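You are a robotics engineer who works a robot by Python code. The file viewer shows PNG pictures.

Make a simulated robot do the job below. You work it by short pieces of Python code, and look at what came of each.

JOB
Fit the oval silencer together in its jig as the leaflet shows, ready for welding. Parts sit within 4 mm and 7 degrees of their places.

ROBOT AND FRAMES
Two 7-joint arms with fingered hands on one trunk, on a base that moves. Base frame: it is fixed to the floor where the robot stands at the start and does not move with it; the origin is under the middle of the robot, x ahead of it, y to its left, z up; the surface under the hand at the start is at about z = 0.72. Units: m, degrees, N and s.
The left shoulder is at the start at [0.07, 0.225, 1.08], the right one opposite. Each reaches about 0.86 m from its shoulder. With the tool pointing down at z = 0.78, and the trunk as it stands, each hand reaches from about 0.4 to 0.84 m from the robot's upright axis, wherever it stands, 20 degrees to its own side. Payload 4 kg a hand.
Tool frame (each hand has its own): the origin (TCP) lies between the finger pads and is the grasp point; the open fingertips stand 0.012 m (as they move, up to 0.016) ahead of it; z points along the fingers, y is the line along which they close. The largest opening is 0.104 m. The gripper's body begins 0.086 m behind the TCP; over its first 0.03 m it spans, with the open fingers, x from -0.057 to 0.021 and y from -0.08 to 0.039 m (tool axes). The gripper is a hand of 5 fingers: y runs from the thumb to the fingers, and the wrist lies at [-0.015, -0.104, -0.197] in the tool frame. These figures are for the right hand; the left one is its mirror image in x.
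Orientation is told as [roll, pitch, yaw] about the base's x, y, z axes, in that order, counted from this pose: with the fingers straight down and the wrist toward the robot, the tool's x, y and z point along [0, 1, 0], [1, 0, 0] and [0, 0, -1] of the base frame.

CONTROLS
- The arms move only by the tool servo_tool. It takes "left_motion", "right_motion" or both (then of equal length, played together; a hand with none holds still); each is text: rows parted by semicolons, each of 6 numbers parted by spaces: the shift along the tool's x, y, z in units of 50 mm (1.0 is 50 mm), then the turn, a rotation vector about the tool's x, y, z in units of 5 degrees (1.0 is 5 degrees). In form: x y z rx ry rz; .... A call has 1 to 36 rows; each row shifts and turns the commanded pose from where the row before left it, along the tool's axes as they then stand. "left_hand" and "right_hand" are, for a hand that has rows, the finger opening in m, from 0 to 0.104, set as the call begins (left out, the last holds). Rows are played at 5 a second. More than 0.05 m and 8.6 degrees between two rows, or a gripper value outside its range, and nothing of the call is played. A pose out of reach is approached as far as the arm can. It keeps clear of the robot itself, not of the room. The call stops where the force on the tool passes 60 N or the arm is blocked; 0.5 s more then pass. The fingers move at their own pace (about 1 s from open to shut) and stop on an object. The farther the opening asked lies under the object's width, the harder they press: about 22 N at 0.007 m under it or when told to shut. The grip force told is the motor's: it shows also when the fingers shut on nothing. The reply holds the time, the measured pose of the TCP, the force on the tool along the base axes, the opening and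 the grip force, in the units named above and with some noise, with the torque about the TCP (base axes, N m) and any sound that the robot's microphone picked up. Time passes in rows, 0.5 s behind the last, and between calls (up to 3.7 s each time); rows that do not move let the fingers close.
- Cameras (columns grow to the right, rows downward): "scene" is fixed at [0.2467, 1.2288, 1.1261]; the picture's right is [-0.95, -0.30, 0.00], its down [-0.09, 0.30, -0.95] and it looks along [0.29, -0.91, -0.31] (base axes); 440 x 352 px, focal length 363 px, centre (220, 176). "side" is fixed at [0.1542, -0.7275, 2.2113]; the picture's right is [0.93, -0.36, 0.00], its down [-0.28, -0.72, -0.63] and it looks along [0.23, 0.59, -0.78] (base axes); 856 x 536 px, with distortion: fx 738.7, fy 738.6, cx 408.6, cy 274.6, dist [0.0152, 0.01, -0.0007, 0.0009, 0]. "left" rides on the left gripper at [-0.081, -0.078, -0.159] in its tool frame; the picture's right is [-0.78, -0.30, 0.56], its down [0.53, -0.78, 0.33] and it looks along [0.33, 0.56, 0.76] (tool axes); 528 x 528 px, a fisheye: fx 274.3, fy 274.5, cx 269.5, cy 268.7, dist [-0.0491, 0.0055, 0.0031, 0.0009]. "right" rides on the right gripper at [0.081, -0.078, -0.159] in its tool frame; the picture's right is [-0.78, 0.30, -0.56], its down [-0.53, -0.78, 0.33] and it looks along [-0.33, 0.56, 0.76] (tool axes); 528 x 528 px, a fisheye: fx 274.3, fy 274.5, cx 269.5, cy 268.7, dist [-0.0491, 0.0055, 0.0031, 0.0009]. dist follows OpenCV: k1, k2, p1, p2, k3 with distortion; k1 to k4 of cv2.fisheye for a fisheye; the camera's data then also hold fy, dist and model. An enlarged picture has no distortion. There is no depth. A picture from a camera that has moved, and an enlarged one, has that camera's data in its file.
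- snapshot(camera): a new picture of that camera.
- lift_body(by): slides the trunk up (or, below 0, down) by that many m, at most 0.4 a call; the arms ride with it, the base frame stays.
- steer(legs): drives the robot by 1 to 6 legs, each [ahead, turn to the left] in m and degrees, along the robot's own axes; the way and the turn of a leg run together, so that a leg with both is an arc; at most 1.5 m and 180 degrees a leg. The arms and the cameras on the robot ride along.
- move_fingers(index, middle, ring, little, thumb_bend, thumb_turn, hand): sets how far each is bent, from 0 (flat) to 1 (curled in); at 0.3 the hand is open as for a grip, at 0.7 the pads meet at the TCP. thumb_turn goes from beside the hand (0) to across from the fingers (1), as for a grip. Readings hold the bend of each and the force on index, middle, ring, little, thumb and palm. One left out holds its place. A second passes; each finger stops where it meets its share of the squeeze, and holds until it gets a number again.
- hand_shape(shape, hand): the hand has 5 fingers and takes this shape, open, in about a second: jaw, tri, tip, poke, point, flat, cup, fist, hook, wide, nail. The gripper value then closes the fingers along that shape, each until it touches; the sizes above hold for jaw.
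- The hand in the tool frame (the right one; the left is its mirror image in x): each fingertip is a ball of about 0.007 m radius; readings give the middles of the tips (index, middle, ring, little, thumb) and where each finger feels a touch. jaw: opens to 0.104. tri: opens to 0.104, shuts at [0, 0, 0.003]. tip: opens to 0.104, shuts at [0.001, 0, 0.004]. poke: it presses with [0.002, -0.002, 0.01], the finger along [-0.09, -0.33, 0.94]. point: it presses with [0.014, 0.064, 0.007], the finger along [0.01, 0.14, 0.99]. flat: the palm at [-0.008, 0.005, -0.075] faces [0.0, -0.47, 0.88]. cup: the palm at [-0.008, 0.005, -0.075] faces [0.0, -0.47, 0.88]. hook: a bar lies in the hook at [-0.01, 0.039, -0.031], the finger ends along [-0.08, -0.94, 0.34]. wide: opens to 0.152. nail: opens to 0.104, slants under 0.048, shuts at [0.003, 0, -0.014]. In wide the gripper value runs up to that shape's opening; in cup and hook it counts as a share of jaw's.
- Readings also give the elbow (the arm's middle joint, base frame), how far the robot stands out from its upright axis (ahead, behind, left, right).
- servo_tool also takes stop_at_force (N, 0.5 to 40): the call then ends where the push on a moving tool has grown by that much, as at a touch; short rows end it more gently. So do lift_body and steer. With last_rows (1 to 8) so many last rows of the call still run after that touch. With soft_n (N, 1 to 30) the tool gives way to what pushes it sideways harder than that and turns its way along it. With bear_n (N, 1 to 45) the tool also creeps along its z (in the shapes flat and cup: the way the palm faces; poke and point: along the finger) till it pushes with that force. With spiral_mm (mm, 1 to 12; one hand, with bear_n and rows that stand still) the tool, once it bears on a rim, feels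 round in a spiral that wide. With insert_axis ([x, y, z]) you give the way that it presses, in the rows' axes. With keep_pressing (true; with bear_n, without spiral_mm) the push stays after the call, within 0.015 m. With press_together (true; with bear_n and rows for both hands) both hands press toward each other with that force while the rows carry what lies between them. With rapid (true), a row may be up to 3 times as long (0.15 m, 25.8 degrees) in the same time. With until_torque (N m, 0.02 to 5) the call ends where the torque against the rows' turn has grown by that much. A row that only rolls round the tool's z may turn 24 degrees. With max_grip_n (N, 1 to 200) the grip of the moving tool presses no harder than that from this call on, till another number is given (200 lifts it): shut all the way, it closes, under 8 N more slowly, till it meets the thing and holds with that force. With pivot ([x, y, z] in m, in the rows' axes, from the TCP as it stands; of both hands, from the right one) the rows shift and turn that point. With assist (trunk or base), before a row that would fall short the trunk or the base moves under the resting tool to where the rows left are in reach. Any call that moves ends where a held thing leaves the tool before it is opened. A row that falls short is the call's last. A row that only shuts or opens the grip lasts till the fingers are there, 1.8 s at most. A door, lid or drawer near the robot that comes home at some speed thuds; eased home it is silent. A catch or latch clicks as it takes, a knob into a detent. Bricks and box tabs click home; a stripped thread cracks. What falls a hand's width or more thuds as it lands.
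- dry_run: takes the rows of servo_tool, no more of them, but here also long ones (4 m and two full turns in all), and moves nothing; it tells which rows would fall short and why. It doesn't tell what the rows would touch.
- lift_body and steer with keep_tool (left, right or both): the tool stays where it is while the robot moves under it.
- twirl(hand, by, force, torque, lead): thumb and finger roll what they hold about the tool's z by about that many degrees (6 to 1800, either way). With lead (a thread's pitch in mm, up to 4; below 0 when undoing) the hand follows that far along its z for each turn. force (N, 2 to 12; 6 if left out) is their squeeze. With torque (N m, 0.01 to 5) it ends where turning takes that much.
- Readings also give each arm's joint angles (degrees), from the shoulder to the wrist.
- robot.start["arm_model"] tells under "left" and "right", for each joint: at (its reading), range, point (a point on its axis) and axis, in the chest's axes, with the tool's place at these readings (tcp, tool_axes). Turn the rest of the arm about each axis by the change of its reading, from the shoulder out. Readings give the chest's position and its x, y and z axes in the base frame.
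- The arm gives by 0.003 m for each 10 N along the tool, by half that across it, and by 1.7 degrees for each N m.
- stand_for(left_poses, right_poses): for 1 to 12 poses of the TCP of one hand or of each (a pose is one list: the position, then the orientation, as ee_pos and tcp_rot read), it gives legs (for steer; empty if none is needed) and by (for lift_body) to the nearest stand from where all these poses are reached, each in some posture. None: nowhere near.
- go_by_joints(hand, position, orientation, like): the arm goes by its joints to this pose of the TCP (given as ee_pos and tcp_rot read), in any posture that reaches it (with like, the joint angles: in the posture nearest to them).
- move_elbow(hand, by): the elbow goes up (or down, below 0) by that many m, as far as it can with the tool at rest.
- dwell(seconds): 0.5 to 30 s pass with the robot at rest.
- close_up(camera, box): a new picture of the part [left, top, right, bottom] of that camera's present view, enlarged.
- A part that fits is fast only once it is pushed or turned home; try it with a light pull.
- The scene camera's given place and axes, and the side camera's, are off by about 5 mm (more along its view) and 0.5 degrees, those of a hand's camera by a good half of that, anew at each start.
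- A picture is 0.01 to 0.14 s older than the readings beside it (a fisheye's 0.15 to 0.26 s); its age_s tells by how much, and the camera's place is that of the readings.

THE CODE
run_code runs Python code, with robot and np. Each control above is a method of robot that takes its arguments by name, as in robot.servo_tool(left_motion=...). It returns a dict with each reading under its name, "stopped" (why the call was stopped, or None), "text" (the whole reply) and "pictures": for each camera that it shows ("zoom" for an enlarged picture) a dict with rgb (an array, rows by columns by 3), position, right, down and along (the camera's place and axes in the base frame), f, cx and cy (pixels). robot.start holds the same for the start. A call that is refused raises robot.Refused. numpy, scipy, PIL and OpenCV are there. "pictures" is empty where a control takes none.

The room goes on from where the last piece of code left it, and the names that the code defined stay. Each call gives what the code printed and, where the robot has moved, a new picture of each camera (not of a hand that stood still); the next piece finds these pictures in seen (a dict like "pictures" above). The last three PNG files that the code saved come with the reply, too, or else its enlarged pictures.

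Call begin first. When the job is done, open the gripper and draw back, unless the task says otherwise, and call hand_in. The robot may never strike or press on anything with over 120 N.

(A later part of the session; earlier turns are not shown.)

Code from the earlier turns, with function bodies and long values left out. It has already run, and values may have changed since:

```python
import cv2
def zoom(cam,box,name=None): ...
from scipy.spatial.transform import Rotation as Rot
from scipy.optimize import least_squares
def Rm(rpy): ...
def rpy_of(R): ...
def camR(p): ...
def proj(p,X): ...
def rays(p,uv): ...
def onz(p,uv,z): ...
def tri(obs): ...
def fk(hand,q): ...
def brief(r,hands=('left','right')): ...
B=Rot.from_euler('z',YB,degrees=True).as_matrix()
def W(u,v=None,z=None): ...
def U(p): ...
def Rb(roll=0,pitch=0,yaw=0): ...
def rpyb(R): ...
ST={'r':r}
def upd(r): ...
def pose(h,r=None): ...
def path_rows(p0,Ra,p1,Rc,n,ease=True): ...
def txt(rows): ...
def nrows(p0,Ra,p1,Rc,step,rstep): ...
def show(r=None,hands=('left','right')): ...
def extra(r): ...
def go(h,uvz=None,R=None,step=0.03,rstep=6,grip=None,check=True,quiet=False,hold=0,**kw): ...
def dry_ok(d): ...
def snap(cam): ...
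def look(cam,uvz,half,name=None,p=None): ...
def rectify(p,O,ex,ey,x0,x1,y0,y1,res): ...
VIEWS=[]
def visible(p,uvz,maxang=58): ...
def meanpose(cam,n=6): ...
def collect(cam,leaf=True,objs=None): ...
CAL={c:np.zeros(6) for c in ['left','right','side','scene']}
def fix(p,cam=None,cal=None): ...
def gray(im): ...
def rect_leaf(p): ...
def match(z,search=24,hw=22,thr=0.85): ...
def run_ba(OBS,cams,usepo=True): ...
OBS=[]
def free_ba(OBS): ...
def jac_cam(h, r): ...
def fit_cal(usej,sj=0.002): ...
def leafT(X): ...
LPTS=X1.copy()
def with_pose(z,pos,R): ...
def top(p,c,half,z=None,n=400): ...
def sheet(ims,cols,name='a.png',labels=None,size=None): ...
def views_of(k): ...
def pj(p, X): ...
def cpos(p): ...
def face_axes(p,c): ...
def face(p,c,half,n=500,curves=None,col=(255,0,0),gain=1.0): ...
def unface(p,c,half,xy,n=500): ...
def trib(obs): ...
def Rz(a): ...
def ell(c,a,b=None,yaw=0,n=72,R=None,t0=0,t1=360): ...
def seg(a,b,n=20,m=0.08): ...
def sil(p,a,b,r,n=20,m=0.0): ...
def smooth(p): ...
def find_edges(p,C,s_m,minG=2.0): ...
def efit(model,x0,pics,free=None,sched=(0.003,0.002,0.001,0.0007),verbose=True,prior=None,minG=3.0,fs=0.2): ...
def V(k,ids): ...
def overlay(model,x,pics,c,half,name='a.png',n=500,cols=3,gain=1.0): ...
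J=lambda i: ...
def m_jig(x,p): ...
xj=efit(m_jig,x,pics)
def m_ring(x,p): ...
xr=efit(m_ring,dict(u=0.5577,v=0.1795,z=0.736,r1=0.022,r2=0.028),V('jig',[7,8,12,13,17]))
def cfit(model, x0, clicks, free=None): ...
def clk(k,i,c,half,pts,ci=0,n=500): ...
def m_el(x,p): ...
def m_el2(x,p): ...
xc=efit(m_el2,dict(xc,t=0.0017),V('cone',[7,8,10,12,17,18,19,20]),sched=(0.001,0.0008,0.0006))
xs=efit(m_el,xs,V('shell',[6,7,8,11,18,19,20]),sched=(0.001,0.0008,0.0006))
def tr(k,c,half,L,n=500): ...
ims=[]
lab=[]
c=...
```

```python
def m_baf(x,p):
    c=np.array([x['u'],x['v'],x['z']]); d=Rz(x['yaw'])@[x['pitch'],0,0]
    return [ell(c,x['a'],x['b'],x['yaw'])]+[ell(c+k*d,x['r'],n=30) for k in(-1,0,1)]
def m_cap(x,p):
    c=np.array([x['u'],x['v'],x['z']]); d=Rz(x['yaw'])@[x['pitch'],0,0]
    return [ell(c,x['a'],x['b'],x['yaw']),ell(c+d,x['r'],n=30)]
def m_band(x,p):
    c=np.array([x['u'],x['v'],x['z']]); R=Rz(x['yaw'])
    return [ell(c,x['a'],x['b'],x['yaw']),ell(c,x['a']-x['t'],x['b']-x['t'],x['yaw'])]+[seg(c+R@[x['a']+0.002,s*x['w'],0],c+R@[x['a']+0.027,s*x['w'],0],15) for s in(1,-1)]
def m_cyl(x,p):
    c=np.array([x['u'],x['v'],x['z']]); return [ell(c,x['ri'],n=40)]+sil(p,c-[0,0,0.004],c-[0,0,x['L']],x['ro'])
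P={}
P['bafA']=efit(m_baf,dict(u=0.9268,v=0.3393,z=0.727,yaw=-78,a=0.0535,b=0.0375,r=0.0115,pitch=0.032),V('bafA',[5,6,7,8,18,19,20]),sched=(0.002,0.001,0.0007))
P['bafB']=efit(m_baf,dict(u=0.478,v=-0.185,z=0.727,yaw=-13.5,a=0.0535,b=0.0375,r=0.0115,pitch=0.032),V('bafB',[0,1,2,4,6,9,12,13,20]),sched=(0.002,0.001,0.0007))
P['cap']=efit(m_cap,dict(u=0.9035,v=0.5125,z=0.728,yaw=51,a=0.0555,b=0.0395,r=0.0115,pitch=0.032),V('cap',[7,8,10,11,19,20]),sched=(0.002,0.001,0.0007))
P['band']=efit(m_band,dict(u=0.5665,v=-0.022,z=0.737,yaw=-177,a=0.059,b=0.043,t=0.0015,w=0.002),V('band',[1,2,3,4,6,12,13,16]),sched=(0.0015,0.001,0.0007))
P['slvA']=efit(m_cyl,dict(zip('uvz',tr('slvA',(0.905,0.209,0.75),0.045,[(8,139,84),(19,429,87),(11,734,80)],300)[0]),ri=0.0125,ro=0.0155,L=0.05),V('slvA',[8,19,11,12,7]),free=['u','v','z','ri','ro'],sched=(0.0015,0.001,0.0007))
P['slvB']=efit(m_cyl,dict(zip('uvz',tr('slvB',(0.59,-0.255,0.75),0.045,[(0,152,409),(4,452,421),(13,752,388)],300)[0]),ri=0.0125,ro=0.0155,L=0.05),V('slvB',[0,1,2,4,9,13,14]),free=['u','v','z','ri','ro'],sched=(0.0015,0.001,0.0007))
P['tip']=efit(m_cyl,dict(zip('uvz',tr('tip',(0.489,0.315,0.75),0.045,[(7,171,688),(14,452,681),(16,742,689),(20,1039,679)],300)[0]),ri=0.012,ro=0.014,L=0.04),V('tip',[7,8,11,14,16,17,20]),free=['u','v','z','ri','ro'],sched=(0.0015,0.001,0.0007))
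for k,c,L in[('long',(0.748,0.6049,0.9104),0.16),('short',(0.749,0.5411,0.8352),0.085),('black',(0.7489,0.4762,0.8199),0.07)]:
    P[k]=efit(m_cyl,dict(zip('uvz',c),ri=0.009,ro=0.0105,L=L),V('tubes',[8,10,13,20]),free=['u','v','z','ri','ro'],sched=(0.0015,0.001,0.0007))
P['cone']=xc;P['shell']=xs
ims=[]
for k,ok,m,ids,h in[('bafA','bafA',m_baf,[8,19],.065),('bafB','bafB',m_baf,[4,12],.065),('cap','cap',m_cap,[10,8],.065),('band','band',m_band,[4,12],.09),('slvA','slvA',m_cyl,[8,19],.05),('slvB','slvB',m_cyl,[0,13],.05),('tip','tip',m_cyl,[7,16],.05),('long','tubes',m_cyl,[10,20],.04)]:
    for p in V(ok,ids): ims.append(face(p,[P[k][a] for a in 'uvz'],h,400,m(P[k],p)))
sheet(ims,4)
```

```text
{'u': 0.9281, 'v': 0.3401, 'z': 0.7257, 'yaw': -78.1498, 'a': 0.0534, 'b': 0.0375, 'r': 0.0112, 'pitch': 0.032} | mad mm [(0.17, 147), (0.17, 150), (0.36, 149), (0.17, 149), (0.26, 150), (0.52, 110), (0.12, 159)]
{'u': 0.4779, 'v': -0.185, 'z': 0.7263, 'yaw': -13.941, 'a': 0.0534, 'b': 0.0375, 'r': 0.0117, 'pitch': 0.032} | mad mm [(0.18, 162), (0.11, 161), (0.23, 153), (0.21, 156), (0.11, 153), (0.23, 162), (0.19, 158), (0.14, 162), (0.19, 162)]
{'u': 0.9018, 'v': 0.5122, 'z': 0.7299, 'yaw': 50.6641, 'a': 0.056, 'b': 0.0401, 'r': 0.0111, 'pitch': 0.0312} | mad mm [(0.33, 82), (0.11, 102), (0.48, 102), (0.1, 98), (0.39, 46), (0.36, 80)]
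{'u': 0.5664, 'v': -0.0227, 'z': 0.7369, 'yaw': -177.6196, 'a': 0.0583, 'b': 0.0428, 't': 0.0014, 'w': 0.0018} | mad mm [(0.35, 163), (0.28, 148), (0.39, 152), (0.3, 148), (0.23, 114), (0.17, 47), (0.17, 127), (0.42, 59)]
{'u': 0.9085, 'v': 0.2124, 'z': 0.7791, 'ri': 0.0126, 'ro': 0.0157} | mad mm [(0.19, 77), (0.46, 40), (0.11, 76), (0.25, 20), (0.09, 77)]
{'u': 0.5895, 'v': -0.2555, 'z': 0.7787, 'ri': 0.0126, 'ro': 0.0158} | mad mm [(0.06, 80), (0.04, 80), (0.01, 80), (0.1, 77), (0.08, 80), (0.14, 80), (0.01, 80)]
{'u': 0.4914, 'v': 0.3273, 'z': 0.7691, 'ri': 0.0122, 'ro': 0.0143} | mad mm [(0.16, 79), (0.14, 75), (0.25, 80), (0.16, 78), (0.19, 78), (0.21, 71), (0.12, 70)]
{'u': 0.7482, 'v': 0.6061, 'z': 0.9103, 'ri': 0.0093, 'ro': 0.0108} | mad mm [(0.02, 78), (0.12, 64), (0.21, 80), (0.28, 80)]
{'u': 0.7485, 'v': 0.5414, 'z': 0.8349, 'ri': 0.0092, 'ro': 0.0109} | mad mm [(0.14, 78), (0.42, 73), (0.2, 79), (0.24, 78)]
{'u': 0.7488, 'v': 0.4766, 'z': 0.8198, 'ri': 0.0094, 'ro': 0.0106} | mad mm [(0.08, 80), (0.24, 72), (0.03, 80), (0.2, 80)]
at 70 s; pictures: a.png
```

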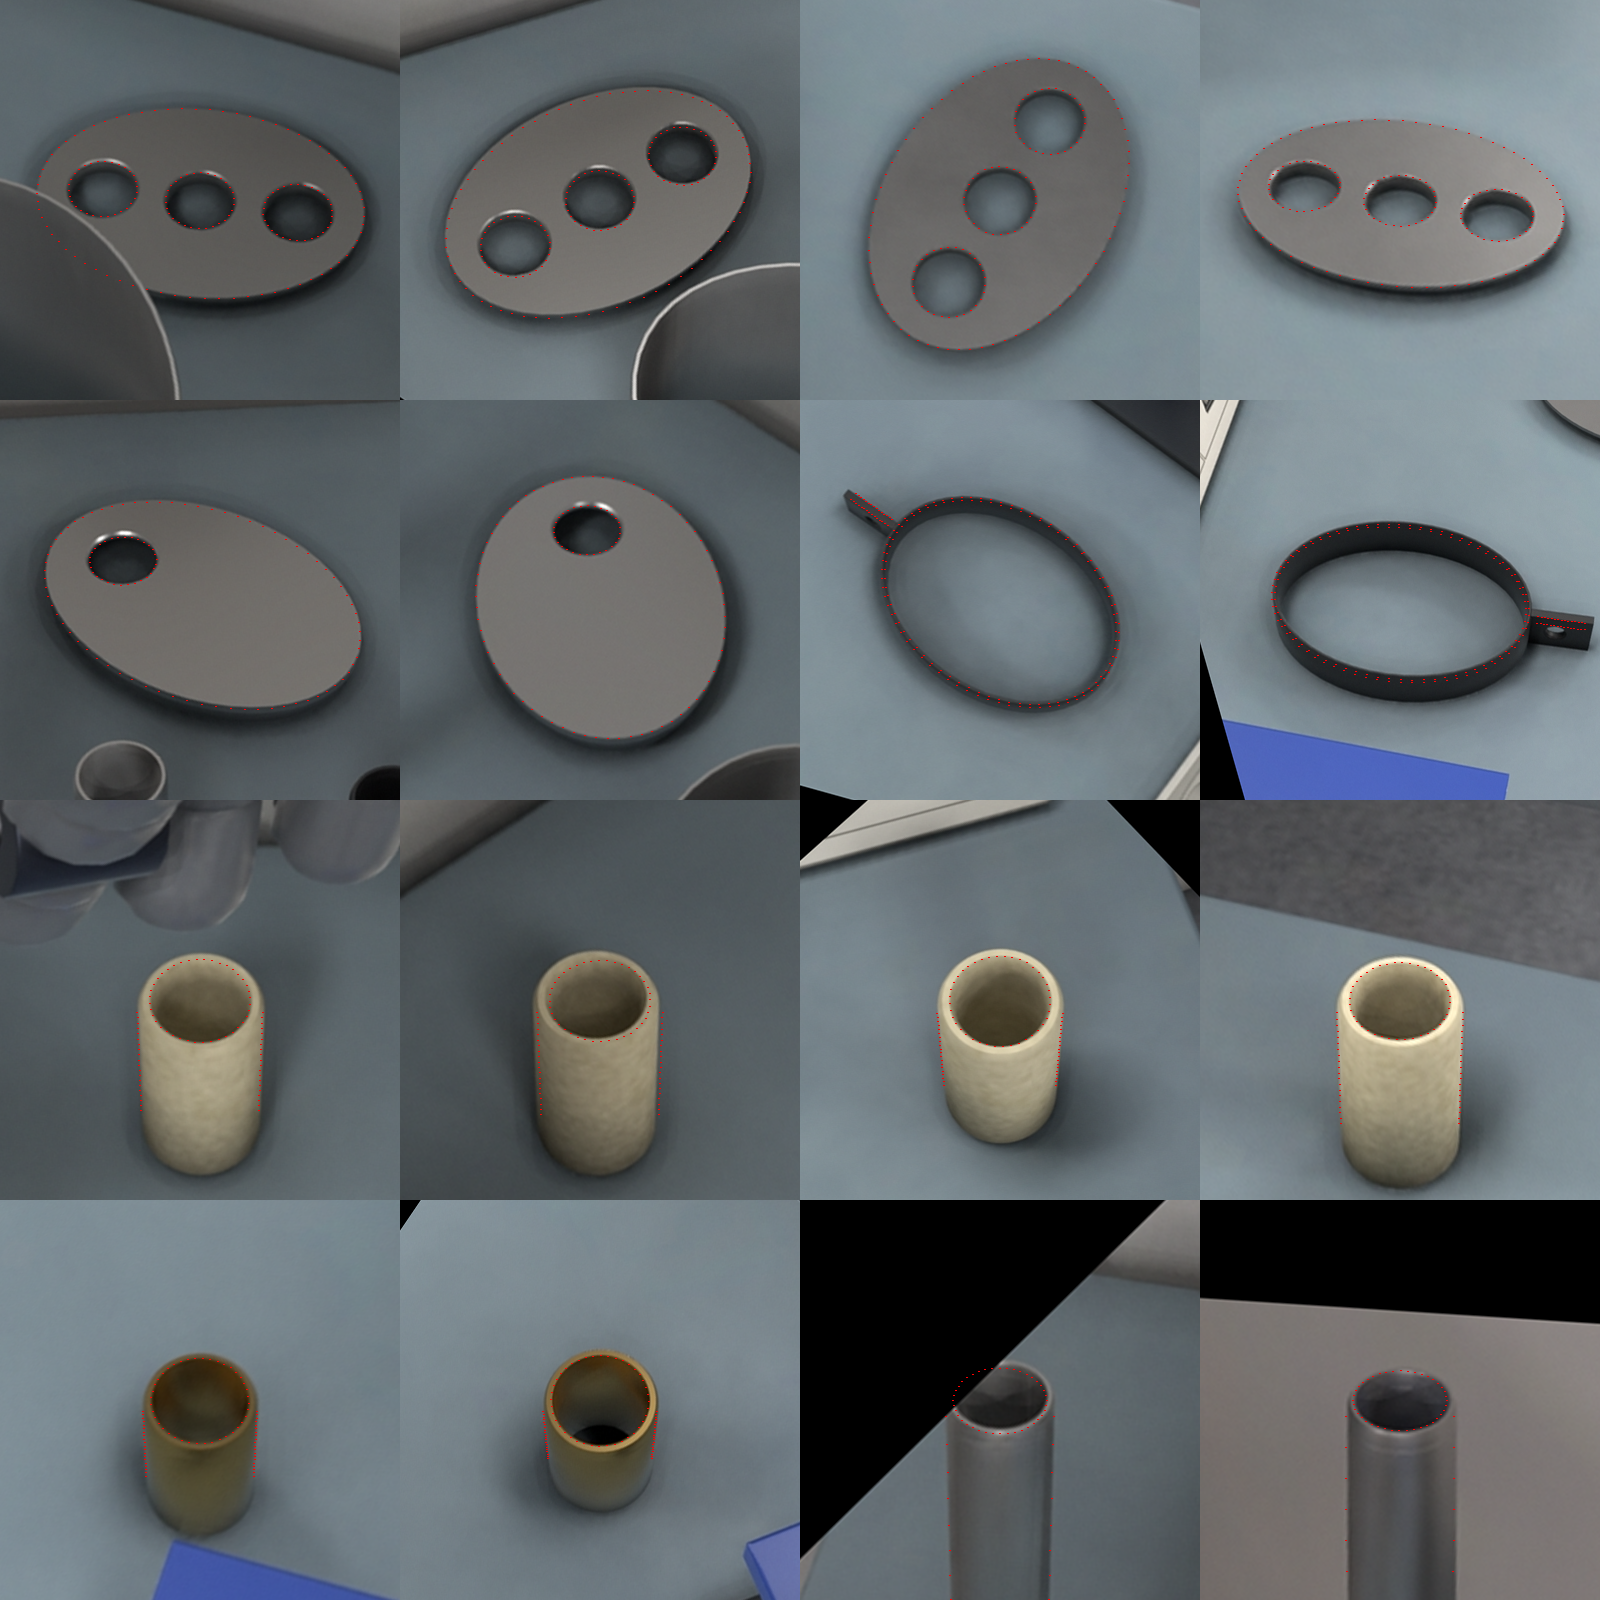

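```python
def camfit(cam,items,vi,sched=(0.006,0.004,0.002,0.001,0.0007)):
    c=CAL[cam].copy(); LOBS=[(z,o) for v_,z,o in OBS if v_==vi]
    for s in sched:
        E=[]
        for z,m,x in items:
            p=fix(z,cal=c); p['_s']=smooth(z)
            for C in m(x,p): E.append((z,C,find_edges(p,C,s,3.0)))
        def res(c):
            out=[]
            for z,C,(e,nn,ok,mpp) in E: out.append((((pj(fix(z,cal=c),C)-e)*nn).sum(1)*mpp*1000)[ok])
            for z,o in LOBS:
                p=fix(z,cal=c); X=LPTS[o[:,0].astype(int)]; out.append(((proj(p,X)-o[:,1:])/p['f']*np.linalg.norm(X[0]-p['position'])*1000).ravel()*0.5)
            return np.concatenate(out)
        so=least_squares(res,c,loss='cauchy',f_scale=max(0.4,s*1000/3),x_scale='jac'); c=so.x
    print(cam,np.round(c[:3]*1000,2),np.round(np.degrees(c[3:]),3),np.median(abs(so.fun)))
    return c
def items(vi,keys):
    o=VIEWS[vi]['obj']; M={'cone':(m_el2,'cone'),'shell':(m_el,'shell'),'bafA':(m_baf,'bafA'),'bafB':(m_baf,'bafB'),'cap':(m_cap,'cap'),'tip':(m_cyl,'tip'),'slvB':(m_cyl,'slvB'),'long':(m_cyl,'tubes'),'short':(m_cyl,'tubes'),'black':(m_cyl,'tubes')}
    return [(o[M[k][1]],M[k][0],P[k]) for k in keys]+[(o['jig'],m_ring,xr)]
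CAL['scene']=camfit('scene',items(21,['cone','shell','bafA','bafB','cap','tip','slvB','long','short','black']),21)
CAL['side']=camfit('side',items(20,['cone','shell','bafA','bafB','cap','tip','long','short','black']),20,sched=(0.001,0.0007))
for vi in(20,21):
    for k,z in VIEWS[vi]['obj'].items(): VIEWS[vi]['fx'][k]=dict(fix(z),vi=vi)
ims=[]
for k,ok,m,h in[('cone','cone',m_el2,.065),('shell','shell',m_el,.065),('bafA','bafA',m_baf,.065),('cap','cap',m_cap,.065),('tip','tip',m_cyl,.05),('long','tubes',m_cyl,.04)]:
    p=VIEWS[21]['fx'][ok]; ims.append(face(p,[P[k][a] for a in 'uvz'],h,400,m(P[k],p)))
p=VIEWS[21]['fx']['jig']; ims.append(face(p,(0.5586,0.1808,0.741),0.04,400,m_ring(xr,p))); ims.append(face(p,(0.5586,0.1808,0.8),0.075,400,m_jig(dict(xj,z=0.811),p)))
sheet(ims,4)
```

```text
scene [ 6.55  0.49 -0.45] [-0.24   0.268 -0.639] 0.1849690467630844
side [-1.96 -0.25 -1.62] [-0.542 -0.01   0.028] 0.08760855556725089
at 70 s; pictures: a.png
```

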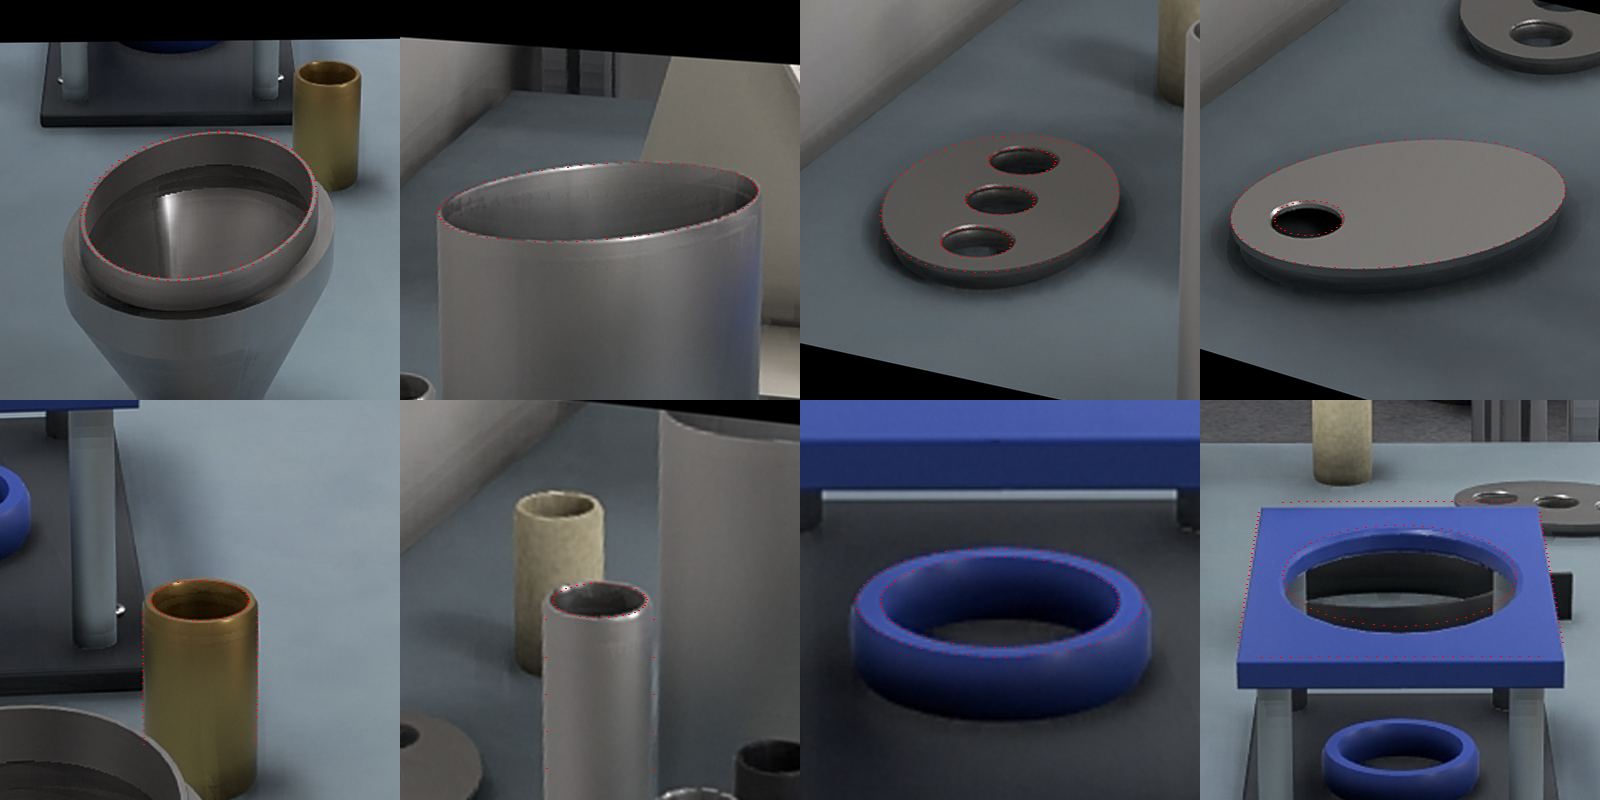

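```python
def grip(h,w,n=1,**kw):
    r=upd(robot.servo_tool(**{h+'_motion':txt([np.zeros(6)]*n),h+'_hand':w},**kw)); extra(r); return r
def tips(h,r=None): return np.array((r or ST['r'])[h+'_fingertips'])
r=go('left',(0.6,0.5,1.0),Rb(0,0,0))
ims=[];lab=[];TIPS={}
for sh in['jaw','tri','tip','nail']:
    upd(robot.hand_shape(shape=sh,hand='left'))
    for w in(0.104,0.09,0.075,0.045,0.031,0.021):
        r=grip('left',w,3); TIPS[sh,w]=tips('left'); print(sh,w,r['left_grip_width'],np.round(tips('left')*1000,1).tolist(),r['left_bend'])
        if w in(0.075,0.021):
            p=fix(look('scene',(0.58,0.5,1.05),0.1)); ims.append(face(p,(0.58,0.5,1.05),0.09,400)); lab.append(sh+str(w))
upd(robot.hand_shape(shape='jaw',hand='left'))
sheet(ims,4,'b.png',lab)
```

```text
>> left joints allow a turn about the tool's z of: [210.0, -120.0]
t 71.8 stopped: None
  left uvz [0.5994 0.5017 1.0001] rpy [-0.1  0.  -0.3] F [-0.3  0.7 -0.2] T [-0.    0.02  0.  ] w 0.1037 g 0.0 ff [0.0, 0.1, 0.0, 0.1, 0.0, 0.0]
     q [68.8, 69.5, -62.5, 124.2, 58.8, -77.4, 53.2] el [0.294 0.747 1.141]
   >> left joints allow a turn about the tool's z of: [210.0, -120.0]
jaw 0.104 0.1037 [[-6.1, 58.3, 3.0], [11.3, 58.9, 4.0], [27.5, 60.0, 0.4], [42.8, 58.0, -19.5], [0.9, -59.0, 1.6]] [0.3, 0.3, 0.3, 0.3, 0.3, 0.97]
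   >> left joints allow a turn about the tool's z of: [210.0, -120.0]
jaw 0.09 0.089 [[-6.1, 50.0, 4.1], [10.8, 52.6, 3.6], [26.9, 52.9, 0.6], [43.0, 52.4, -17.3], [0.2, -49.4, 4.2]] [0.37, 0.36, 0.35, 0.36, 0.35, 0.98]
   >> left joints allow a turn about the tool's z of: [210.0, -120.0]
jaw 0.075 0.0739 [[-6.6, 43.6, 3.5], [10.7, 44.8, 3.7], [27.1, 46.4, 0.3], [42.1, 46.5, -14.1], [0.1, -45.5, 3.0]] [0.41, 0.41, 0.41, 0.42, 0.42, 0.99]
   >> left joints allow a turn about the tool's z of: [210.0, -120.0]
jaw 0.045 0.0451 [[-6.7, 29.4, 3.8], [11.1, 29.3, 3.8], [26.8, 29.9, -0.3], [42.0, 31.8, -11.8], [-0.4, -29.2, 3.1]] [0.53, 0.53, 0.52, 0.53, 0.52, 1.0]
   >> left joints allow a turn about the tool's z of: [210.0, -120.0]
jaw 0.031 0.0327 [[-6.1, 22.1, 3.9], [11.3, 23.6, 4.3], [27.3, 23.0, -0.6], [41.6, 25.8, -13.1], [0.4, -22.7, 2.5]] [0.59, 0.58, 0.58, 0.58, 0.57, 1.0]
   >> left joints allow a turn about the tool's z of: [210.0, -120.0]
jaw 0.021 0.0206 [[-5.4, 17.2, 4.0], [10.2, 15.8, 3.9], [26.6, 17.8, 0.3], [41.8, 20.1, -12.3], [0.4, -17.3, 2.6]] [0.62, 0.62, 0.62, 0.62, 0.62, 1.0]
   >> left joints allow a turn about the tool's z of: [210.0, -120.0]
tri 0.104 0.0972 [[-8.2, 53.7, 4.6], [8.6, 59.3, 4.1], [24.6, -7.4, -55.0], [36.4, -8.4, -61.5], [-0.4, -60.1, 1.1]] [0.33, 0.3, 0.95, 0.96, 0.34, 0.98]
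   >> left joints allow a turn about the tool's z of: [210.0, -120.0]
tri 0.09 0.0897 [[-8.2, 51.7, 3.7], [8.6, 51.1, 4.7], [24.6, -7.4, -55.0], [36.4, -8.4, -61.5], [-0.4, -52.9, 3.1]] [0.35, 0.36, 0.95, 0.96, 0.36, 0.98]
   >> left joints allow a turn about the tool's z of: [210.0, -120.0]
tri 0.075 0.0745 [[-8.1, 44.6, 4.0], [8.2, 43.5, 3.1], [24.6, -7.4, -55.0], [36.4, -8.4, -61.5], [0.3, -44.6, 3.4]] [0.41, 0.41, 0.95, 0.96, 0.41, 0.99]
   >> left joints allow a turn about the tool's z of: [210.0, -120.0]
tri 0.045 0.0445 [[-8.7, 29.1, 4.5], [7.8, 30.1, 3.1], [24.6, -7.4, -55.0], [37.1, -8.2, -60.0], [0.1, -30.6, 3.0]] [0.53, 0.53, 0.95, 0.96, 0.53, 1.0]
   >> left joints allow a turn about the tool's z of: [210.0, -120.0]
tri 0.031 0.0293 [[-9.1, 21.9, 3.9], [8.8, 21.6, 3.9], [24.6, -7.4, -55.0], [35.7, -7.9, -62.1], [0.4, -23.2, 3.0]] [0.58, 0.58, 0.95, 0.96, 0.58, 1.0]
   >> left joints allow a turn about the tool's z of: [210.0, -120.0]
tri 0.021 0.0209 [[-9.2, 17.6, 3.9], [9.2, 16.9, 4.0], [24.6, -7.4, -55.0], [35.7, -7.9, -62.1], [0.0, -17.6, 3.0]] [0.62, 0.62, 0.95, 0.96, 0.62, 1.0]
   >> left joints allow a turn about the tool's z of: [210.0, -120.0]
tip 0.104 0.0963 [[-1.4, 56.4, 2.7], [8.9, -3.8, -46.9], [24.6, -7.4, -55.0], [35.7, -7.9, -62.1], [-0.2, -59.3, 1.6]] [0.31, 0.93, 0.95, 0.96, 0.34, 0.98]
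   >> left joints allow a turn about the tool's z of: [210.0, -120.0]
tip 0.09 0.0908 [[0.4, 52.6, 4.4], [9.8, -3.3, -47.5], [25.5, -7.6, -56.4], [37.5, -7.7, -62.6], [-1.0, -52.3, 3.4]] [0.35, 0.93, 0.95, 0.96, 0.35, 0.98]
   >> left joints allow a turn about the tool's z of: [210.0, -120.0]
tip 0.075 0.0736 [[1.0, 45.5, 4.3], [9.1, -3.7, -47.1], [25.3, -7.6, -54.6], [36.5, -7.5, -60.7], [0.7, -45.9, 3.6]] [0.41, 0.93, 0.95, 0.96, 0.42, 1.0]
   >> left joints allow a turn about the tool's z of: [210.0, -120.0]
tip 0.045 0.0461 [[0.5, 30.2, 4.1], [9.1, -3.7, -47.1], [25.3, -7.6, -54.6], [36.9, -8.6, -62.3], [0.1, -31.2, 3.6]] [0.52, 0.93, 0.95, 0.96, 0.52, 1.0]
   >> left joints allow a turn about the tool's z of: [210.0, -120.0]
tip 0.031 0.029 [[0.9, 22.3, 4.0], [9.1, -3.7, -47.1], [25.3, -7.6, -54.6], [35.0, -8.7, -61.9], [0.0, -22.3, 3.1]] [0.58, 0.93, 0.95, 0.96, 0.58, 1.0]
   >> left joints allow a turn about the tool's z of: [210.0, -120.0]
tip 0.021 0.0214 [[1.3, 17.5, 3.9], [9.1, -3.7, -47.1], [25.3, -7.6, -54.6], [35.0, -8.7, -61.9], [-0.4, -16.8, 3.0]] [0.62, 0.93, 0.95, 0.96, 0.62, 1.0]
   >> left joints allow a turn about the tool's z of: [210.0, -120.0]
nail 0.104 0.0949 [[-0.1, 53.7, 3.5], [9.1, -3.7, -47.1], [25.3, -7.6, -54.6], [35.0, -8.7, -61.9], [0.2, -59.4, 2.3]] [0.33, 0.93, 0.95, 0.96, 0.34, 0.98]
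   >> left joints allow a turn about the tool's z of: [210.0, -120.0]
nail 0.09 0.095 [[-0.2, 49.1, 5.0], [9.1, -3.7, -47.1], [25.6, -8.1, -54.5], [35.0, -8.7, -61.9], [0.0, -52.1, 3.4]] [0.35, 0.93, 0.95, 0.97, 0.34, 0.98]
   >> left joints allow a turn about the tool's z of: [210.0, -120.0]
nail 0.075 0.0718 [[0.8, 44.8, 3.9], [9.1, -3.7, -47.1], [25.4, -6.7, -54.9], [35.0, -8.7, -61.9], [-0.1, -45.2, 3.8]] [0.41, 0.93, 0.95, 0.96, 0.42, 1.0]
   >> left joints allow a turn about the tool's z of: [210.0, -120.0]
nail 0.045 0.0446 [[-1.0, 28.5, -14.4], [9.1, -3.7, -47.1], [25.4, -6.7, -54.9], [37.2, -7.8, -60.8], [-0.6, -30.3, -14.0]] [0.62, 0.93, 0.95, 0.96, 0.4, 1.0]
   >> left joints allow a turn about the tool's z of: [210.0, -120.0]
nail 0.031 0.0306 [[-1.3, 22.2, -14.5], [9.1, -3.7, -47.1], [25.4, -6.7, -54.9], [35.7, -8.3, -61.9], [-1.4, -23.1, -15.8]] [0.7, 0.93, 0.95, 0.96, 0.5, 1.0]
   >> left joints allow a turn about the tool's z of: [210.0, -120.0]
nail 0.021 0.0214 [[-2.8, 16.2, -14.1], [8.7, -3.8, -48.3], [25.4, -6.7, -54.9], [37.5, -7.4, -62.0], [-1.8, -17.7, -14.9]] [0.72, 0.93, 0.95, 0.96, 0.5, 1.0]
at 106 s; pictures: scene, left, side, b.png
```

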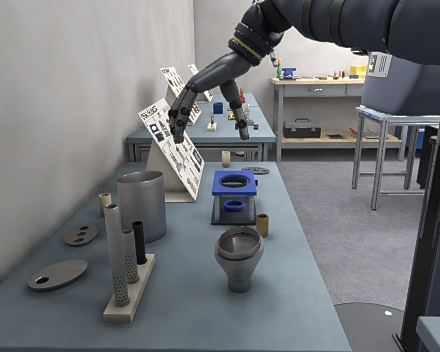

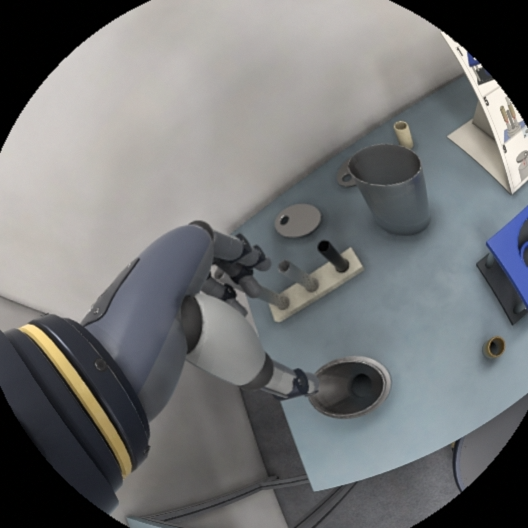

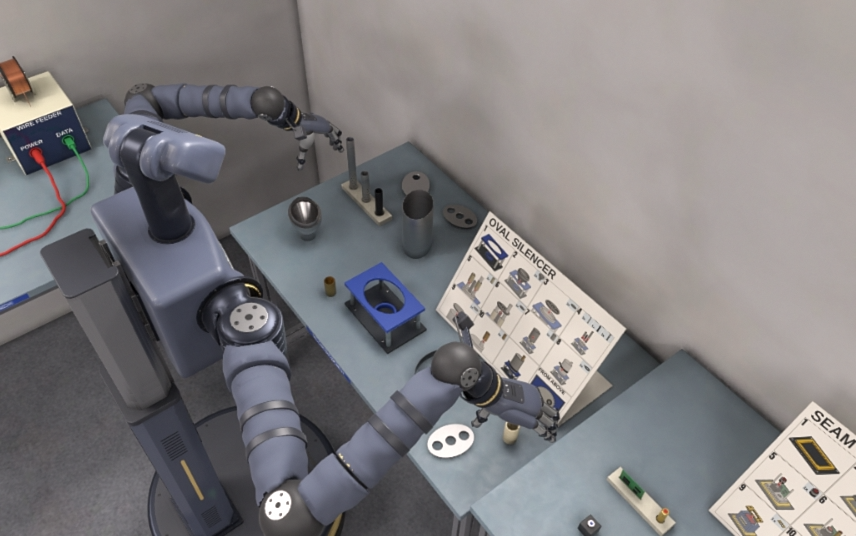

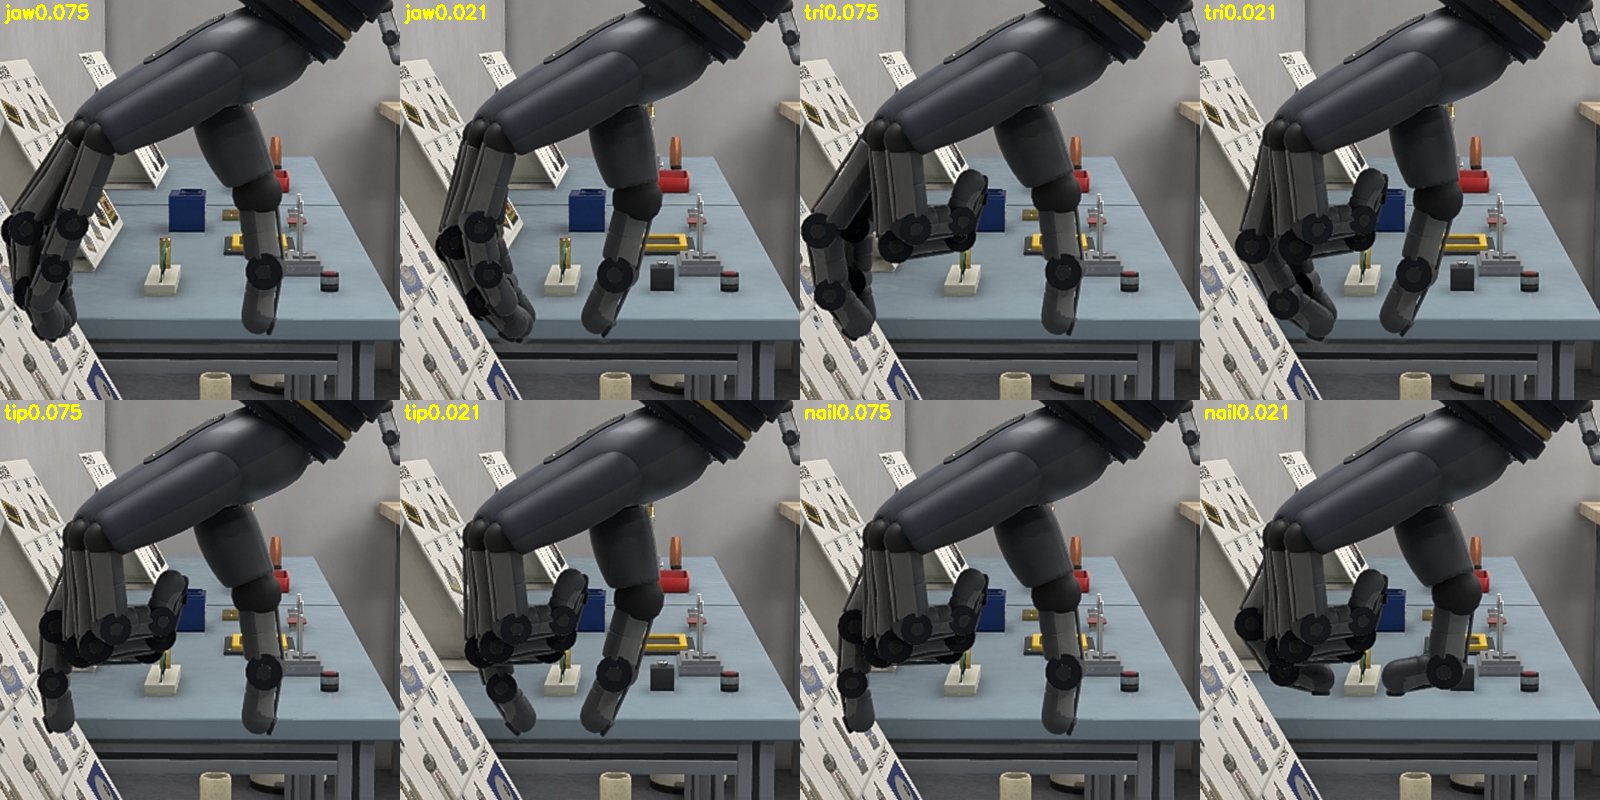

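```python
def extra(r):
    L=[l for l in r['text'].split('\n') if not (l.startswith('left_') or l.startswith('right_') or 'joints allow a turn' in l or l.split(':')[0] in('clock','trunk travel left (down, up)','robot x, y, heading','stands out','chest position','chest axes') or l.startswith('at '))]
    if L: print('   >>',' | '.join(L))
def m_sh(x,p): return [ell((x['u'],x['v'],x['z']),x['a'],x['b'],x['yaw'])]
xsh=efit(m_sh,dict(u=0.5494,v=0.5342,z=0.8065,a=0.0585,b=0.0425,yaw=73),V('cone',[7,8,10,12,17,18,19,20,21]),sched=(0.002,0.001,0.0007))
xc=efit(m_el2,xc,V('cone',[7,8,10,12,17,18,19,20,21]),sched=(0.001,0.0006)); P['cone']=xc
def settle(h,uvz,R,tol=0.0004,rtol=0.25,it=3,**kw):
    for i in range(it):
        p,Ra=pose(h); e=np.linalg.norm(W(uvz)-p); er=np.degrees(Rot.from_matrix(Ra.T@R).magnitude())
        if e<tol and er<rtol: break
        r=go(h,uvz,R,check=False,quiet=True,hold=1,**kw)
        if r['stopped']: break
    show(None,(h,)); return ST['r']
upd(robot.hand_shape(shape='tri',hand='left'))
Rc=Rb(0,0,xc['yaw']-90)
r=go('left',(0.5494,0.5342,0.87),Rc,grip=0.095); settle('left',(0.5494,0.5342,0.87),Rc)
def tipsw(h,r=None):
    p,R=pose(h,r); return U(p+tips(h,r)@R.T)
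def balls(h,p,idx=(0,1,4),r=None):
    out=[]
    for c in tipsw(h,r)[list(idx)]:
        e1,e2=face_axes(p,c); t=np.linspace(0,2*np.pi,30)[:,None]; out.append(c+0.007*(np.cos(t)*e1+np.sin(t)*e2))
    return out
def shot(cam,c,half):
    z=fix(look(cam,c,half)); z['vi']=cam; return z
c=(0.5494,0.5342,0.85); ims=[]
for cam in['scene','side','left']:
    p=shot(cam,c,0.08); ims.append(face(p,c,0.075,500,balls('left',p)+m_el2(xc,p)+m_sh(xsh,p),gain=1.3))
sheet(ims,3)
```

```text
{'u': 0.5494, 'v': 0.5344, 'z': 0.8074, 'a': 0.0589, 'b': 0.0429, 'yaw': 73.1996} | mad mm [(0.28, 52), (0.28, 65), (0.41, 30), (0.09, 70), (0.14, 53), (0.73, 25), (0.49, 37), (0.11, 59), (0.09, 48)]
{'u': 0.5493, 'v': 0.5344, 'z': 0.8174, 'a': 0.0529, 'b': 0.0369, 'yaw': 73.1255, 't': 0.0016} | mad mm [(0.24, 137), (0.15, 119), (0.35, 105), (0.11, 136), (0.12, 124), (0.36, 103), (0.34, 93), (0.11, 125), (0.12, 135)]
t 109.4 stopped: None
  left uvz [0.5483 0.5346 0.8703] rpy [  0.2   0.2 -16.8] F [-0.2  1.3  0.1] T [ 0.    0.01 -0.02] w 0.0954 g 0.0 ff [0.1, 0.0, 0.0, 0.0, 0.0, 0.1]
     q [50.2, 81.9, -70.6, 124.3, 51.5, -45.1, 38.0] el [0.224 0.769 1.145]
t 111.0 stopped: None
  left uvz [0.5502 0.5351 0.8695] rpy [  0.2   0.2 -16.7] F [ 0.6  0.2 -1.1] T [ 0.01 -0.01 -0.04] w 0.0954 g 0.0 ff [0.0, 0.0, 0.1, 0.0, 0.0, 0.0]
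     q [50.2, 81.9, -70.6, 124.3, 51.5, -45.1, 38.1] el [0.223 0.769 1.146]
at 111 s; pictures: scene, left, side, a.png
```

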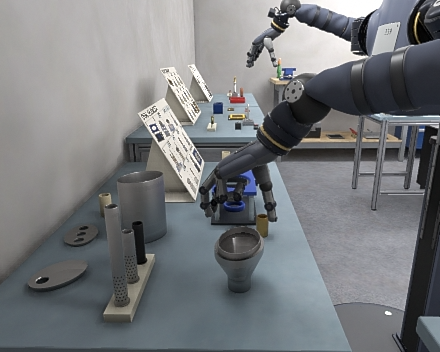

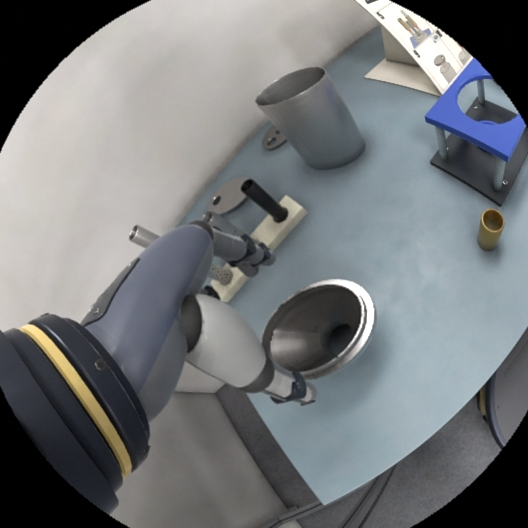

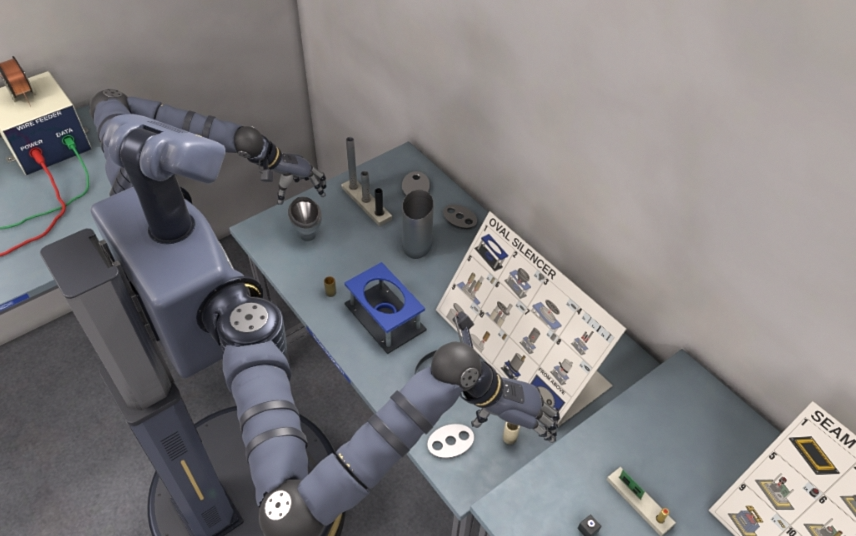

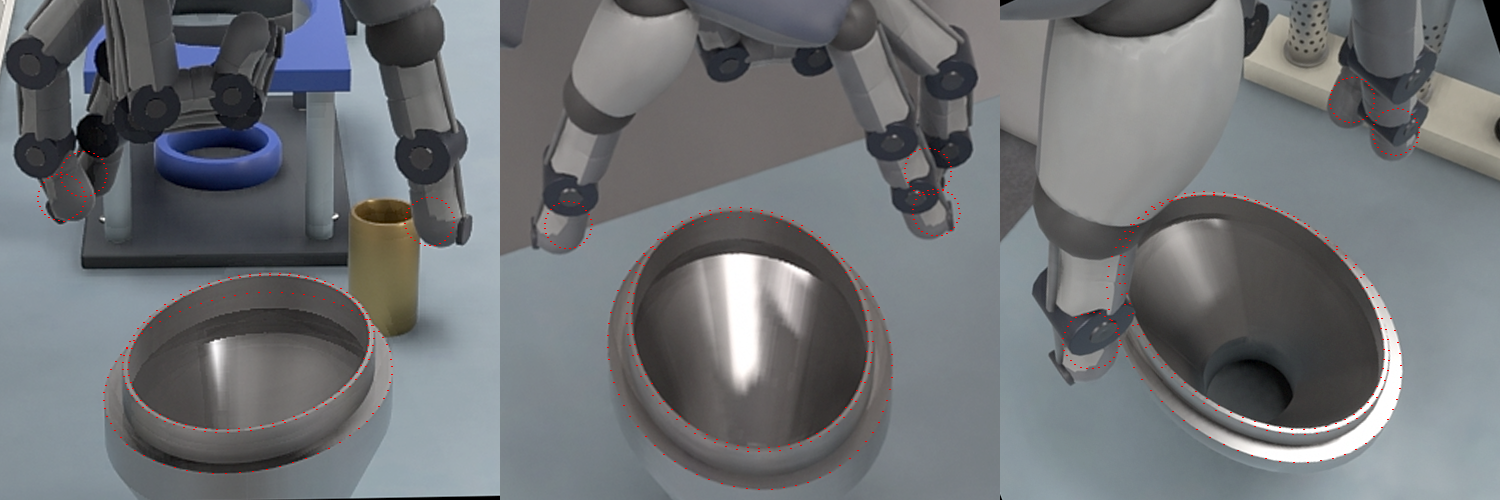

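```python
def nudge(h,d=(0,0,0),rot=(0,0,0),n=1,hold=1,about=None,**kw):
    p,R=pose(h); Rn=B@Rot.from_rotvec(np.radians(rot)).as_matrix()@B.T
    p1=p+W(d)
    if about is not None: p1=p1+(W(about)+Rn@(p-W(about))-p)
    rows=path_rows(p,R,p1,Rn@R,n,ease=False)+[np.zeros(6)]*hold
    r=upd(robot.servo_tool(**{h+'_motion':txt(rows)},**kw)); extra(r); return r
def m_cone2(x,p): return m_el2(x,p)+m_sh(dict(x,z=x['z']-0.010,a=0.0589,b=0.0429),p)
def track(ref,cur,c,half=0.012):
    a=gray(face(ref,c,half*2,200)); b=gray(face(cur,c,half*2,200))
    t=a[50:150,50:150]; cc=cv2.matchTemplate(b,t,cv2.TM_CCOEFF_NORMED); j,k=np.unravel_index(cc.argmax(),cc.shape)
    dy=0.5*(cc[j-1,k]-cc[j+1,k])/(cc[j-1,k]-2*cc[j,k]+cc[j+1,k]); dx=0.5*(cc[j,k-1]-cc[j,k+1])/(cc[j,k-1]-2*cc[j,k]+cc[j,k+1])
    return np.array([k-50+dx,j-50+dy])*half*4/200
c=tipsw('left')[4]+[0,0,0.02]; r_sc=shot('scene',c,0.05); r_sd=shot('side',c,0.05); p00=U(pose('left')[0])
A=np.array([*face_axes(r_sc,c),*face_axes(r_sd,c)])
for d in [(0,0,0),(1,0,0),(1,0,0),(1,0,0),(-1,0,0),(-1,0,0),(-1,0,0),(-1,0,0),(0,1,0),(0,1,0),(0,1,0),(0,-1,0),(0,-1,0),(0,-1,0),(0,-1,0),(0,0,0)]:
    r=nudge('left',np.array(d)/1000)
    m=np.r_[track(r_sc,shot('scene',c,0.05),c),track(r_sd,shot('side',c,0.05),c)]
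    print(d,'read',np.round((U(pose('left')[0])-p00)*1000,1),'seen',np.round(np.linalg.lstsq(A,m,rcond=None)[0]*1000,1),r['left_joint angles'],r['chest position'],r['robot x, y, heading'])
```

```text
(0, 0, 0) read [-0.  -0.1  0.1] seen [-0. -0.  0.] [50.2, 81.9, -70.6, 124.3, 51.5, -45.1, 38.1] [0.0365, 0.2386, 1.1815] [0.0354, 0.2428, 15.3]
(1, 0, 0) read [0.1 0.2 0.6] seen [ 0.9 -0.1 -0.1] [50.2, 81.7, -70.6, 124.1, 51.6, -45.1, 37.9] [0.0365, 0.2386, 1.1815] [0.0354, 0.2428, 15.3]
(1, 0, 0) read [ 1.3 -0.7  0.1] seen [ 2.1 -0.1 -0.1] [50.3, 81.6, -70.5, 123.9, 51.7, -45.2, 37.8] [0.0365, 0.2386, 1.1815] [0.0354, 0.2428, 15.3]
(1, 0, 0) read [ 0.6 -0.5  0.9] seen [ 3.2 -0.  -0.1] [50.3, 81.4, -70.5, 123.7, 51.8, -45.3, 37.6] [0.0365, 0.2386, 1.1815] [0.0354, 0.2428, 15.3]
(-1, 0, 0) read [ 1.8 -0.7  0. ] seen [ 2.2 -0.2 -0.2] [50.2, 81.5, -70.5, 123.9, 51.7, -45.2, 37.8] [0.0365, 0.2386, 1.1815] [0.0354, 0.2428, 15.3]
(-1, 0, 0) read [ 0.6 -0.6  0.2] seen [ 0.7  0.6 -0.2] [50.1, 81.9, -70.5, 124.1, 51.6, -45.0, 37.9] [0.0365, 0.2386, 1.1815] [0.0354, 0.2428, 15.3]
(-1, 0, 0) read [-1.7 -0.2  0.4] seen [-0.2  0.5 -0.4] [50.0, 82.0, -70.5, 124.3, 51.4, -44.9, 38.0] [0.0365, 0.2386, 1.1815] [0.0354, 0.2428, 15.3]
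(-1, 0, 0) read [-2.5 -1.  -0.7] seen [-1.2  0.5 -0.6] [49.9, 82.1, -70.6, 124.5, 51.3, -44.9, 38.2] [0.0365, 0.2386, 1.1815] [0.0354, 0.2428, 15.3]
(0, 1, 0) read [-3.  -0.1 -0.4] seen [-1.3  1.4 -0.7] [49.9, 82.2, -70.6, 124.4, 51.4, -44.7, 38.0] [0.0365, 0.2386, 1.1815] [0.0354, 0.2428, 15.3]
(0, 1, 0) read [-3.1  0.  -0.5] seen [-1.4  1.4 -0.7] [49.9, 82.3, -70.6, 124.4, 51.4, -44.7, 38.0] [0.0365, 0.2386, 1.1815] [0.0354, 0.2428, 15.3]
(0, 1, 0) read [-2.3  1.1  0.8] seen [-1.3  2.9  0.1] [49.9, 82.5, -70.5, 124.3, 51.8, -44.6, 37.6] [0.0364, 0.2386, 1.1815] [0.0354, 0.2428, 15.3]
(0, -1, 0) read [-1.4  1.   1.7] seen [-1.2  1.9  0.1] [49.9, 82.3, -70.5, 124.4, 51.7, -44.8, 37.8] [0.0365, 0.2386, 1.1815] [0.0354, 0.2428, 15.3]
(0, -1, 0) read [-1.5 -0.5  0.7] seen [-1.   0.8 -0. ] [49.9, 82.1, -70.5, 124.4, 51.5, -44.9, 38.0] [0.0365, 0.2386, 1.1815] [0.0354, 0.2428, 15.3]
(0, -1, 0) read [-2.3 -1.9  1. ] seen [-0.9 -0.4  0. ] [49.9, 82.0, -70.4, 124.5, 51.3, -45.1, 38.2] [0.0365, 0.2386, 1.1815] [0.0354, 0.2428, 15.3]
(0, -1, 0) read [-1.6 -2.5 -0.4] seen [-0.8 -1.  -0.2] [49.9, 81.9, -70.4, 124.5, 51.2, -45.2, 38.3] [0.0365, 0.2386, 1.1815] [0.0354, 0.2428, 15.3]
(0, 0, 0) read [-1.6 -2.3 -0.5] seen [-0.8 -0.9 -0.2] [49.9, 81.9, -70.4, 124.5, 51.2, -45.2, 38.3] [0.0365, 0.2386, 1.1815] [0.0354, 0.2428, 15.3]
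at 120 s; pictures: scene, side, 602_zoom.png, 605_zoom.png, 607_zoom.png
```

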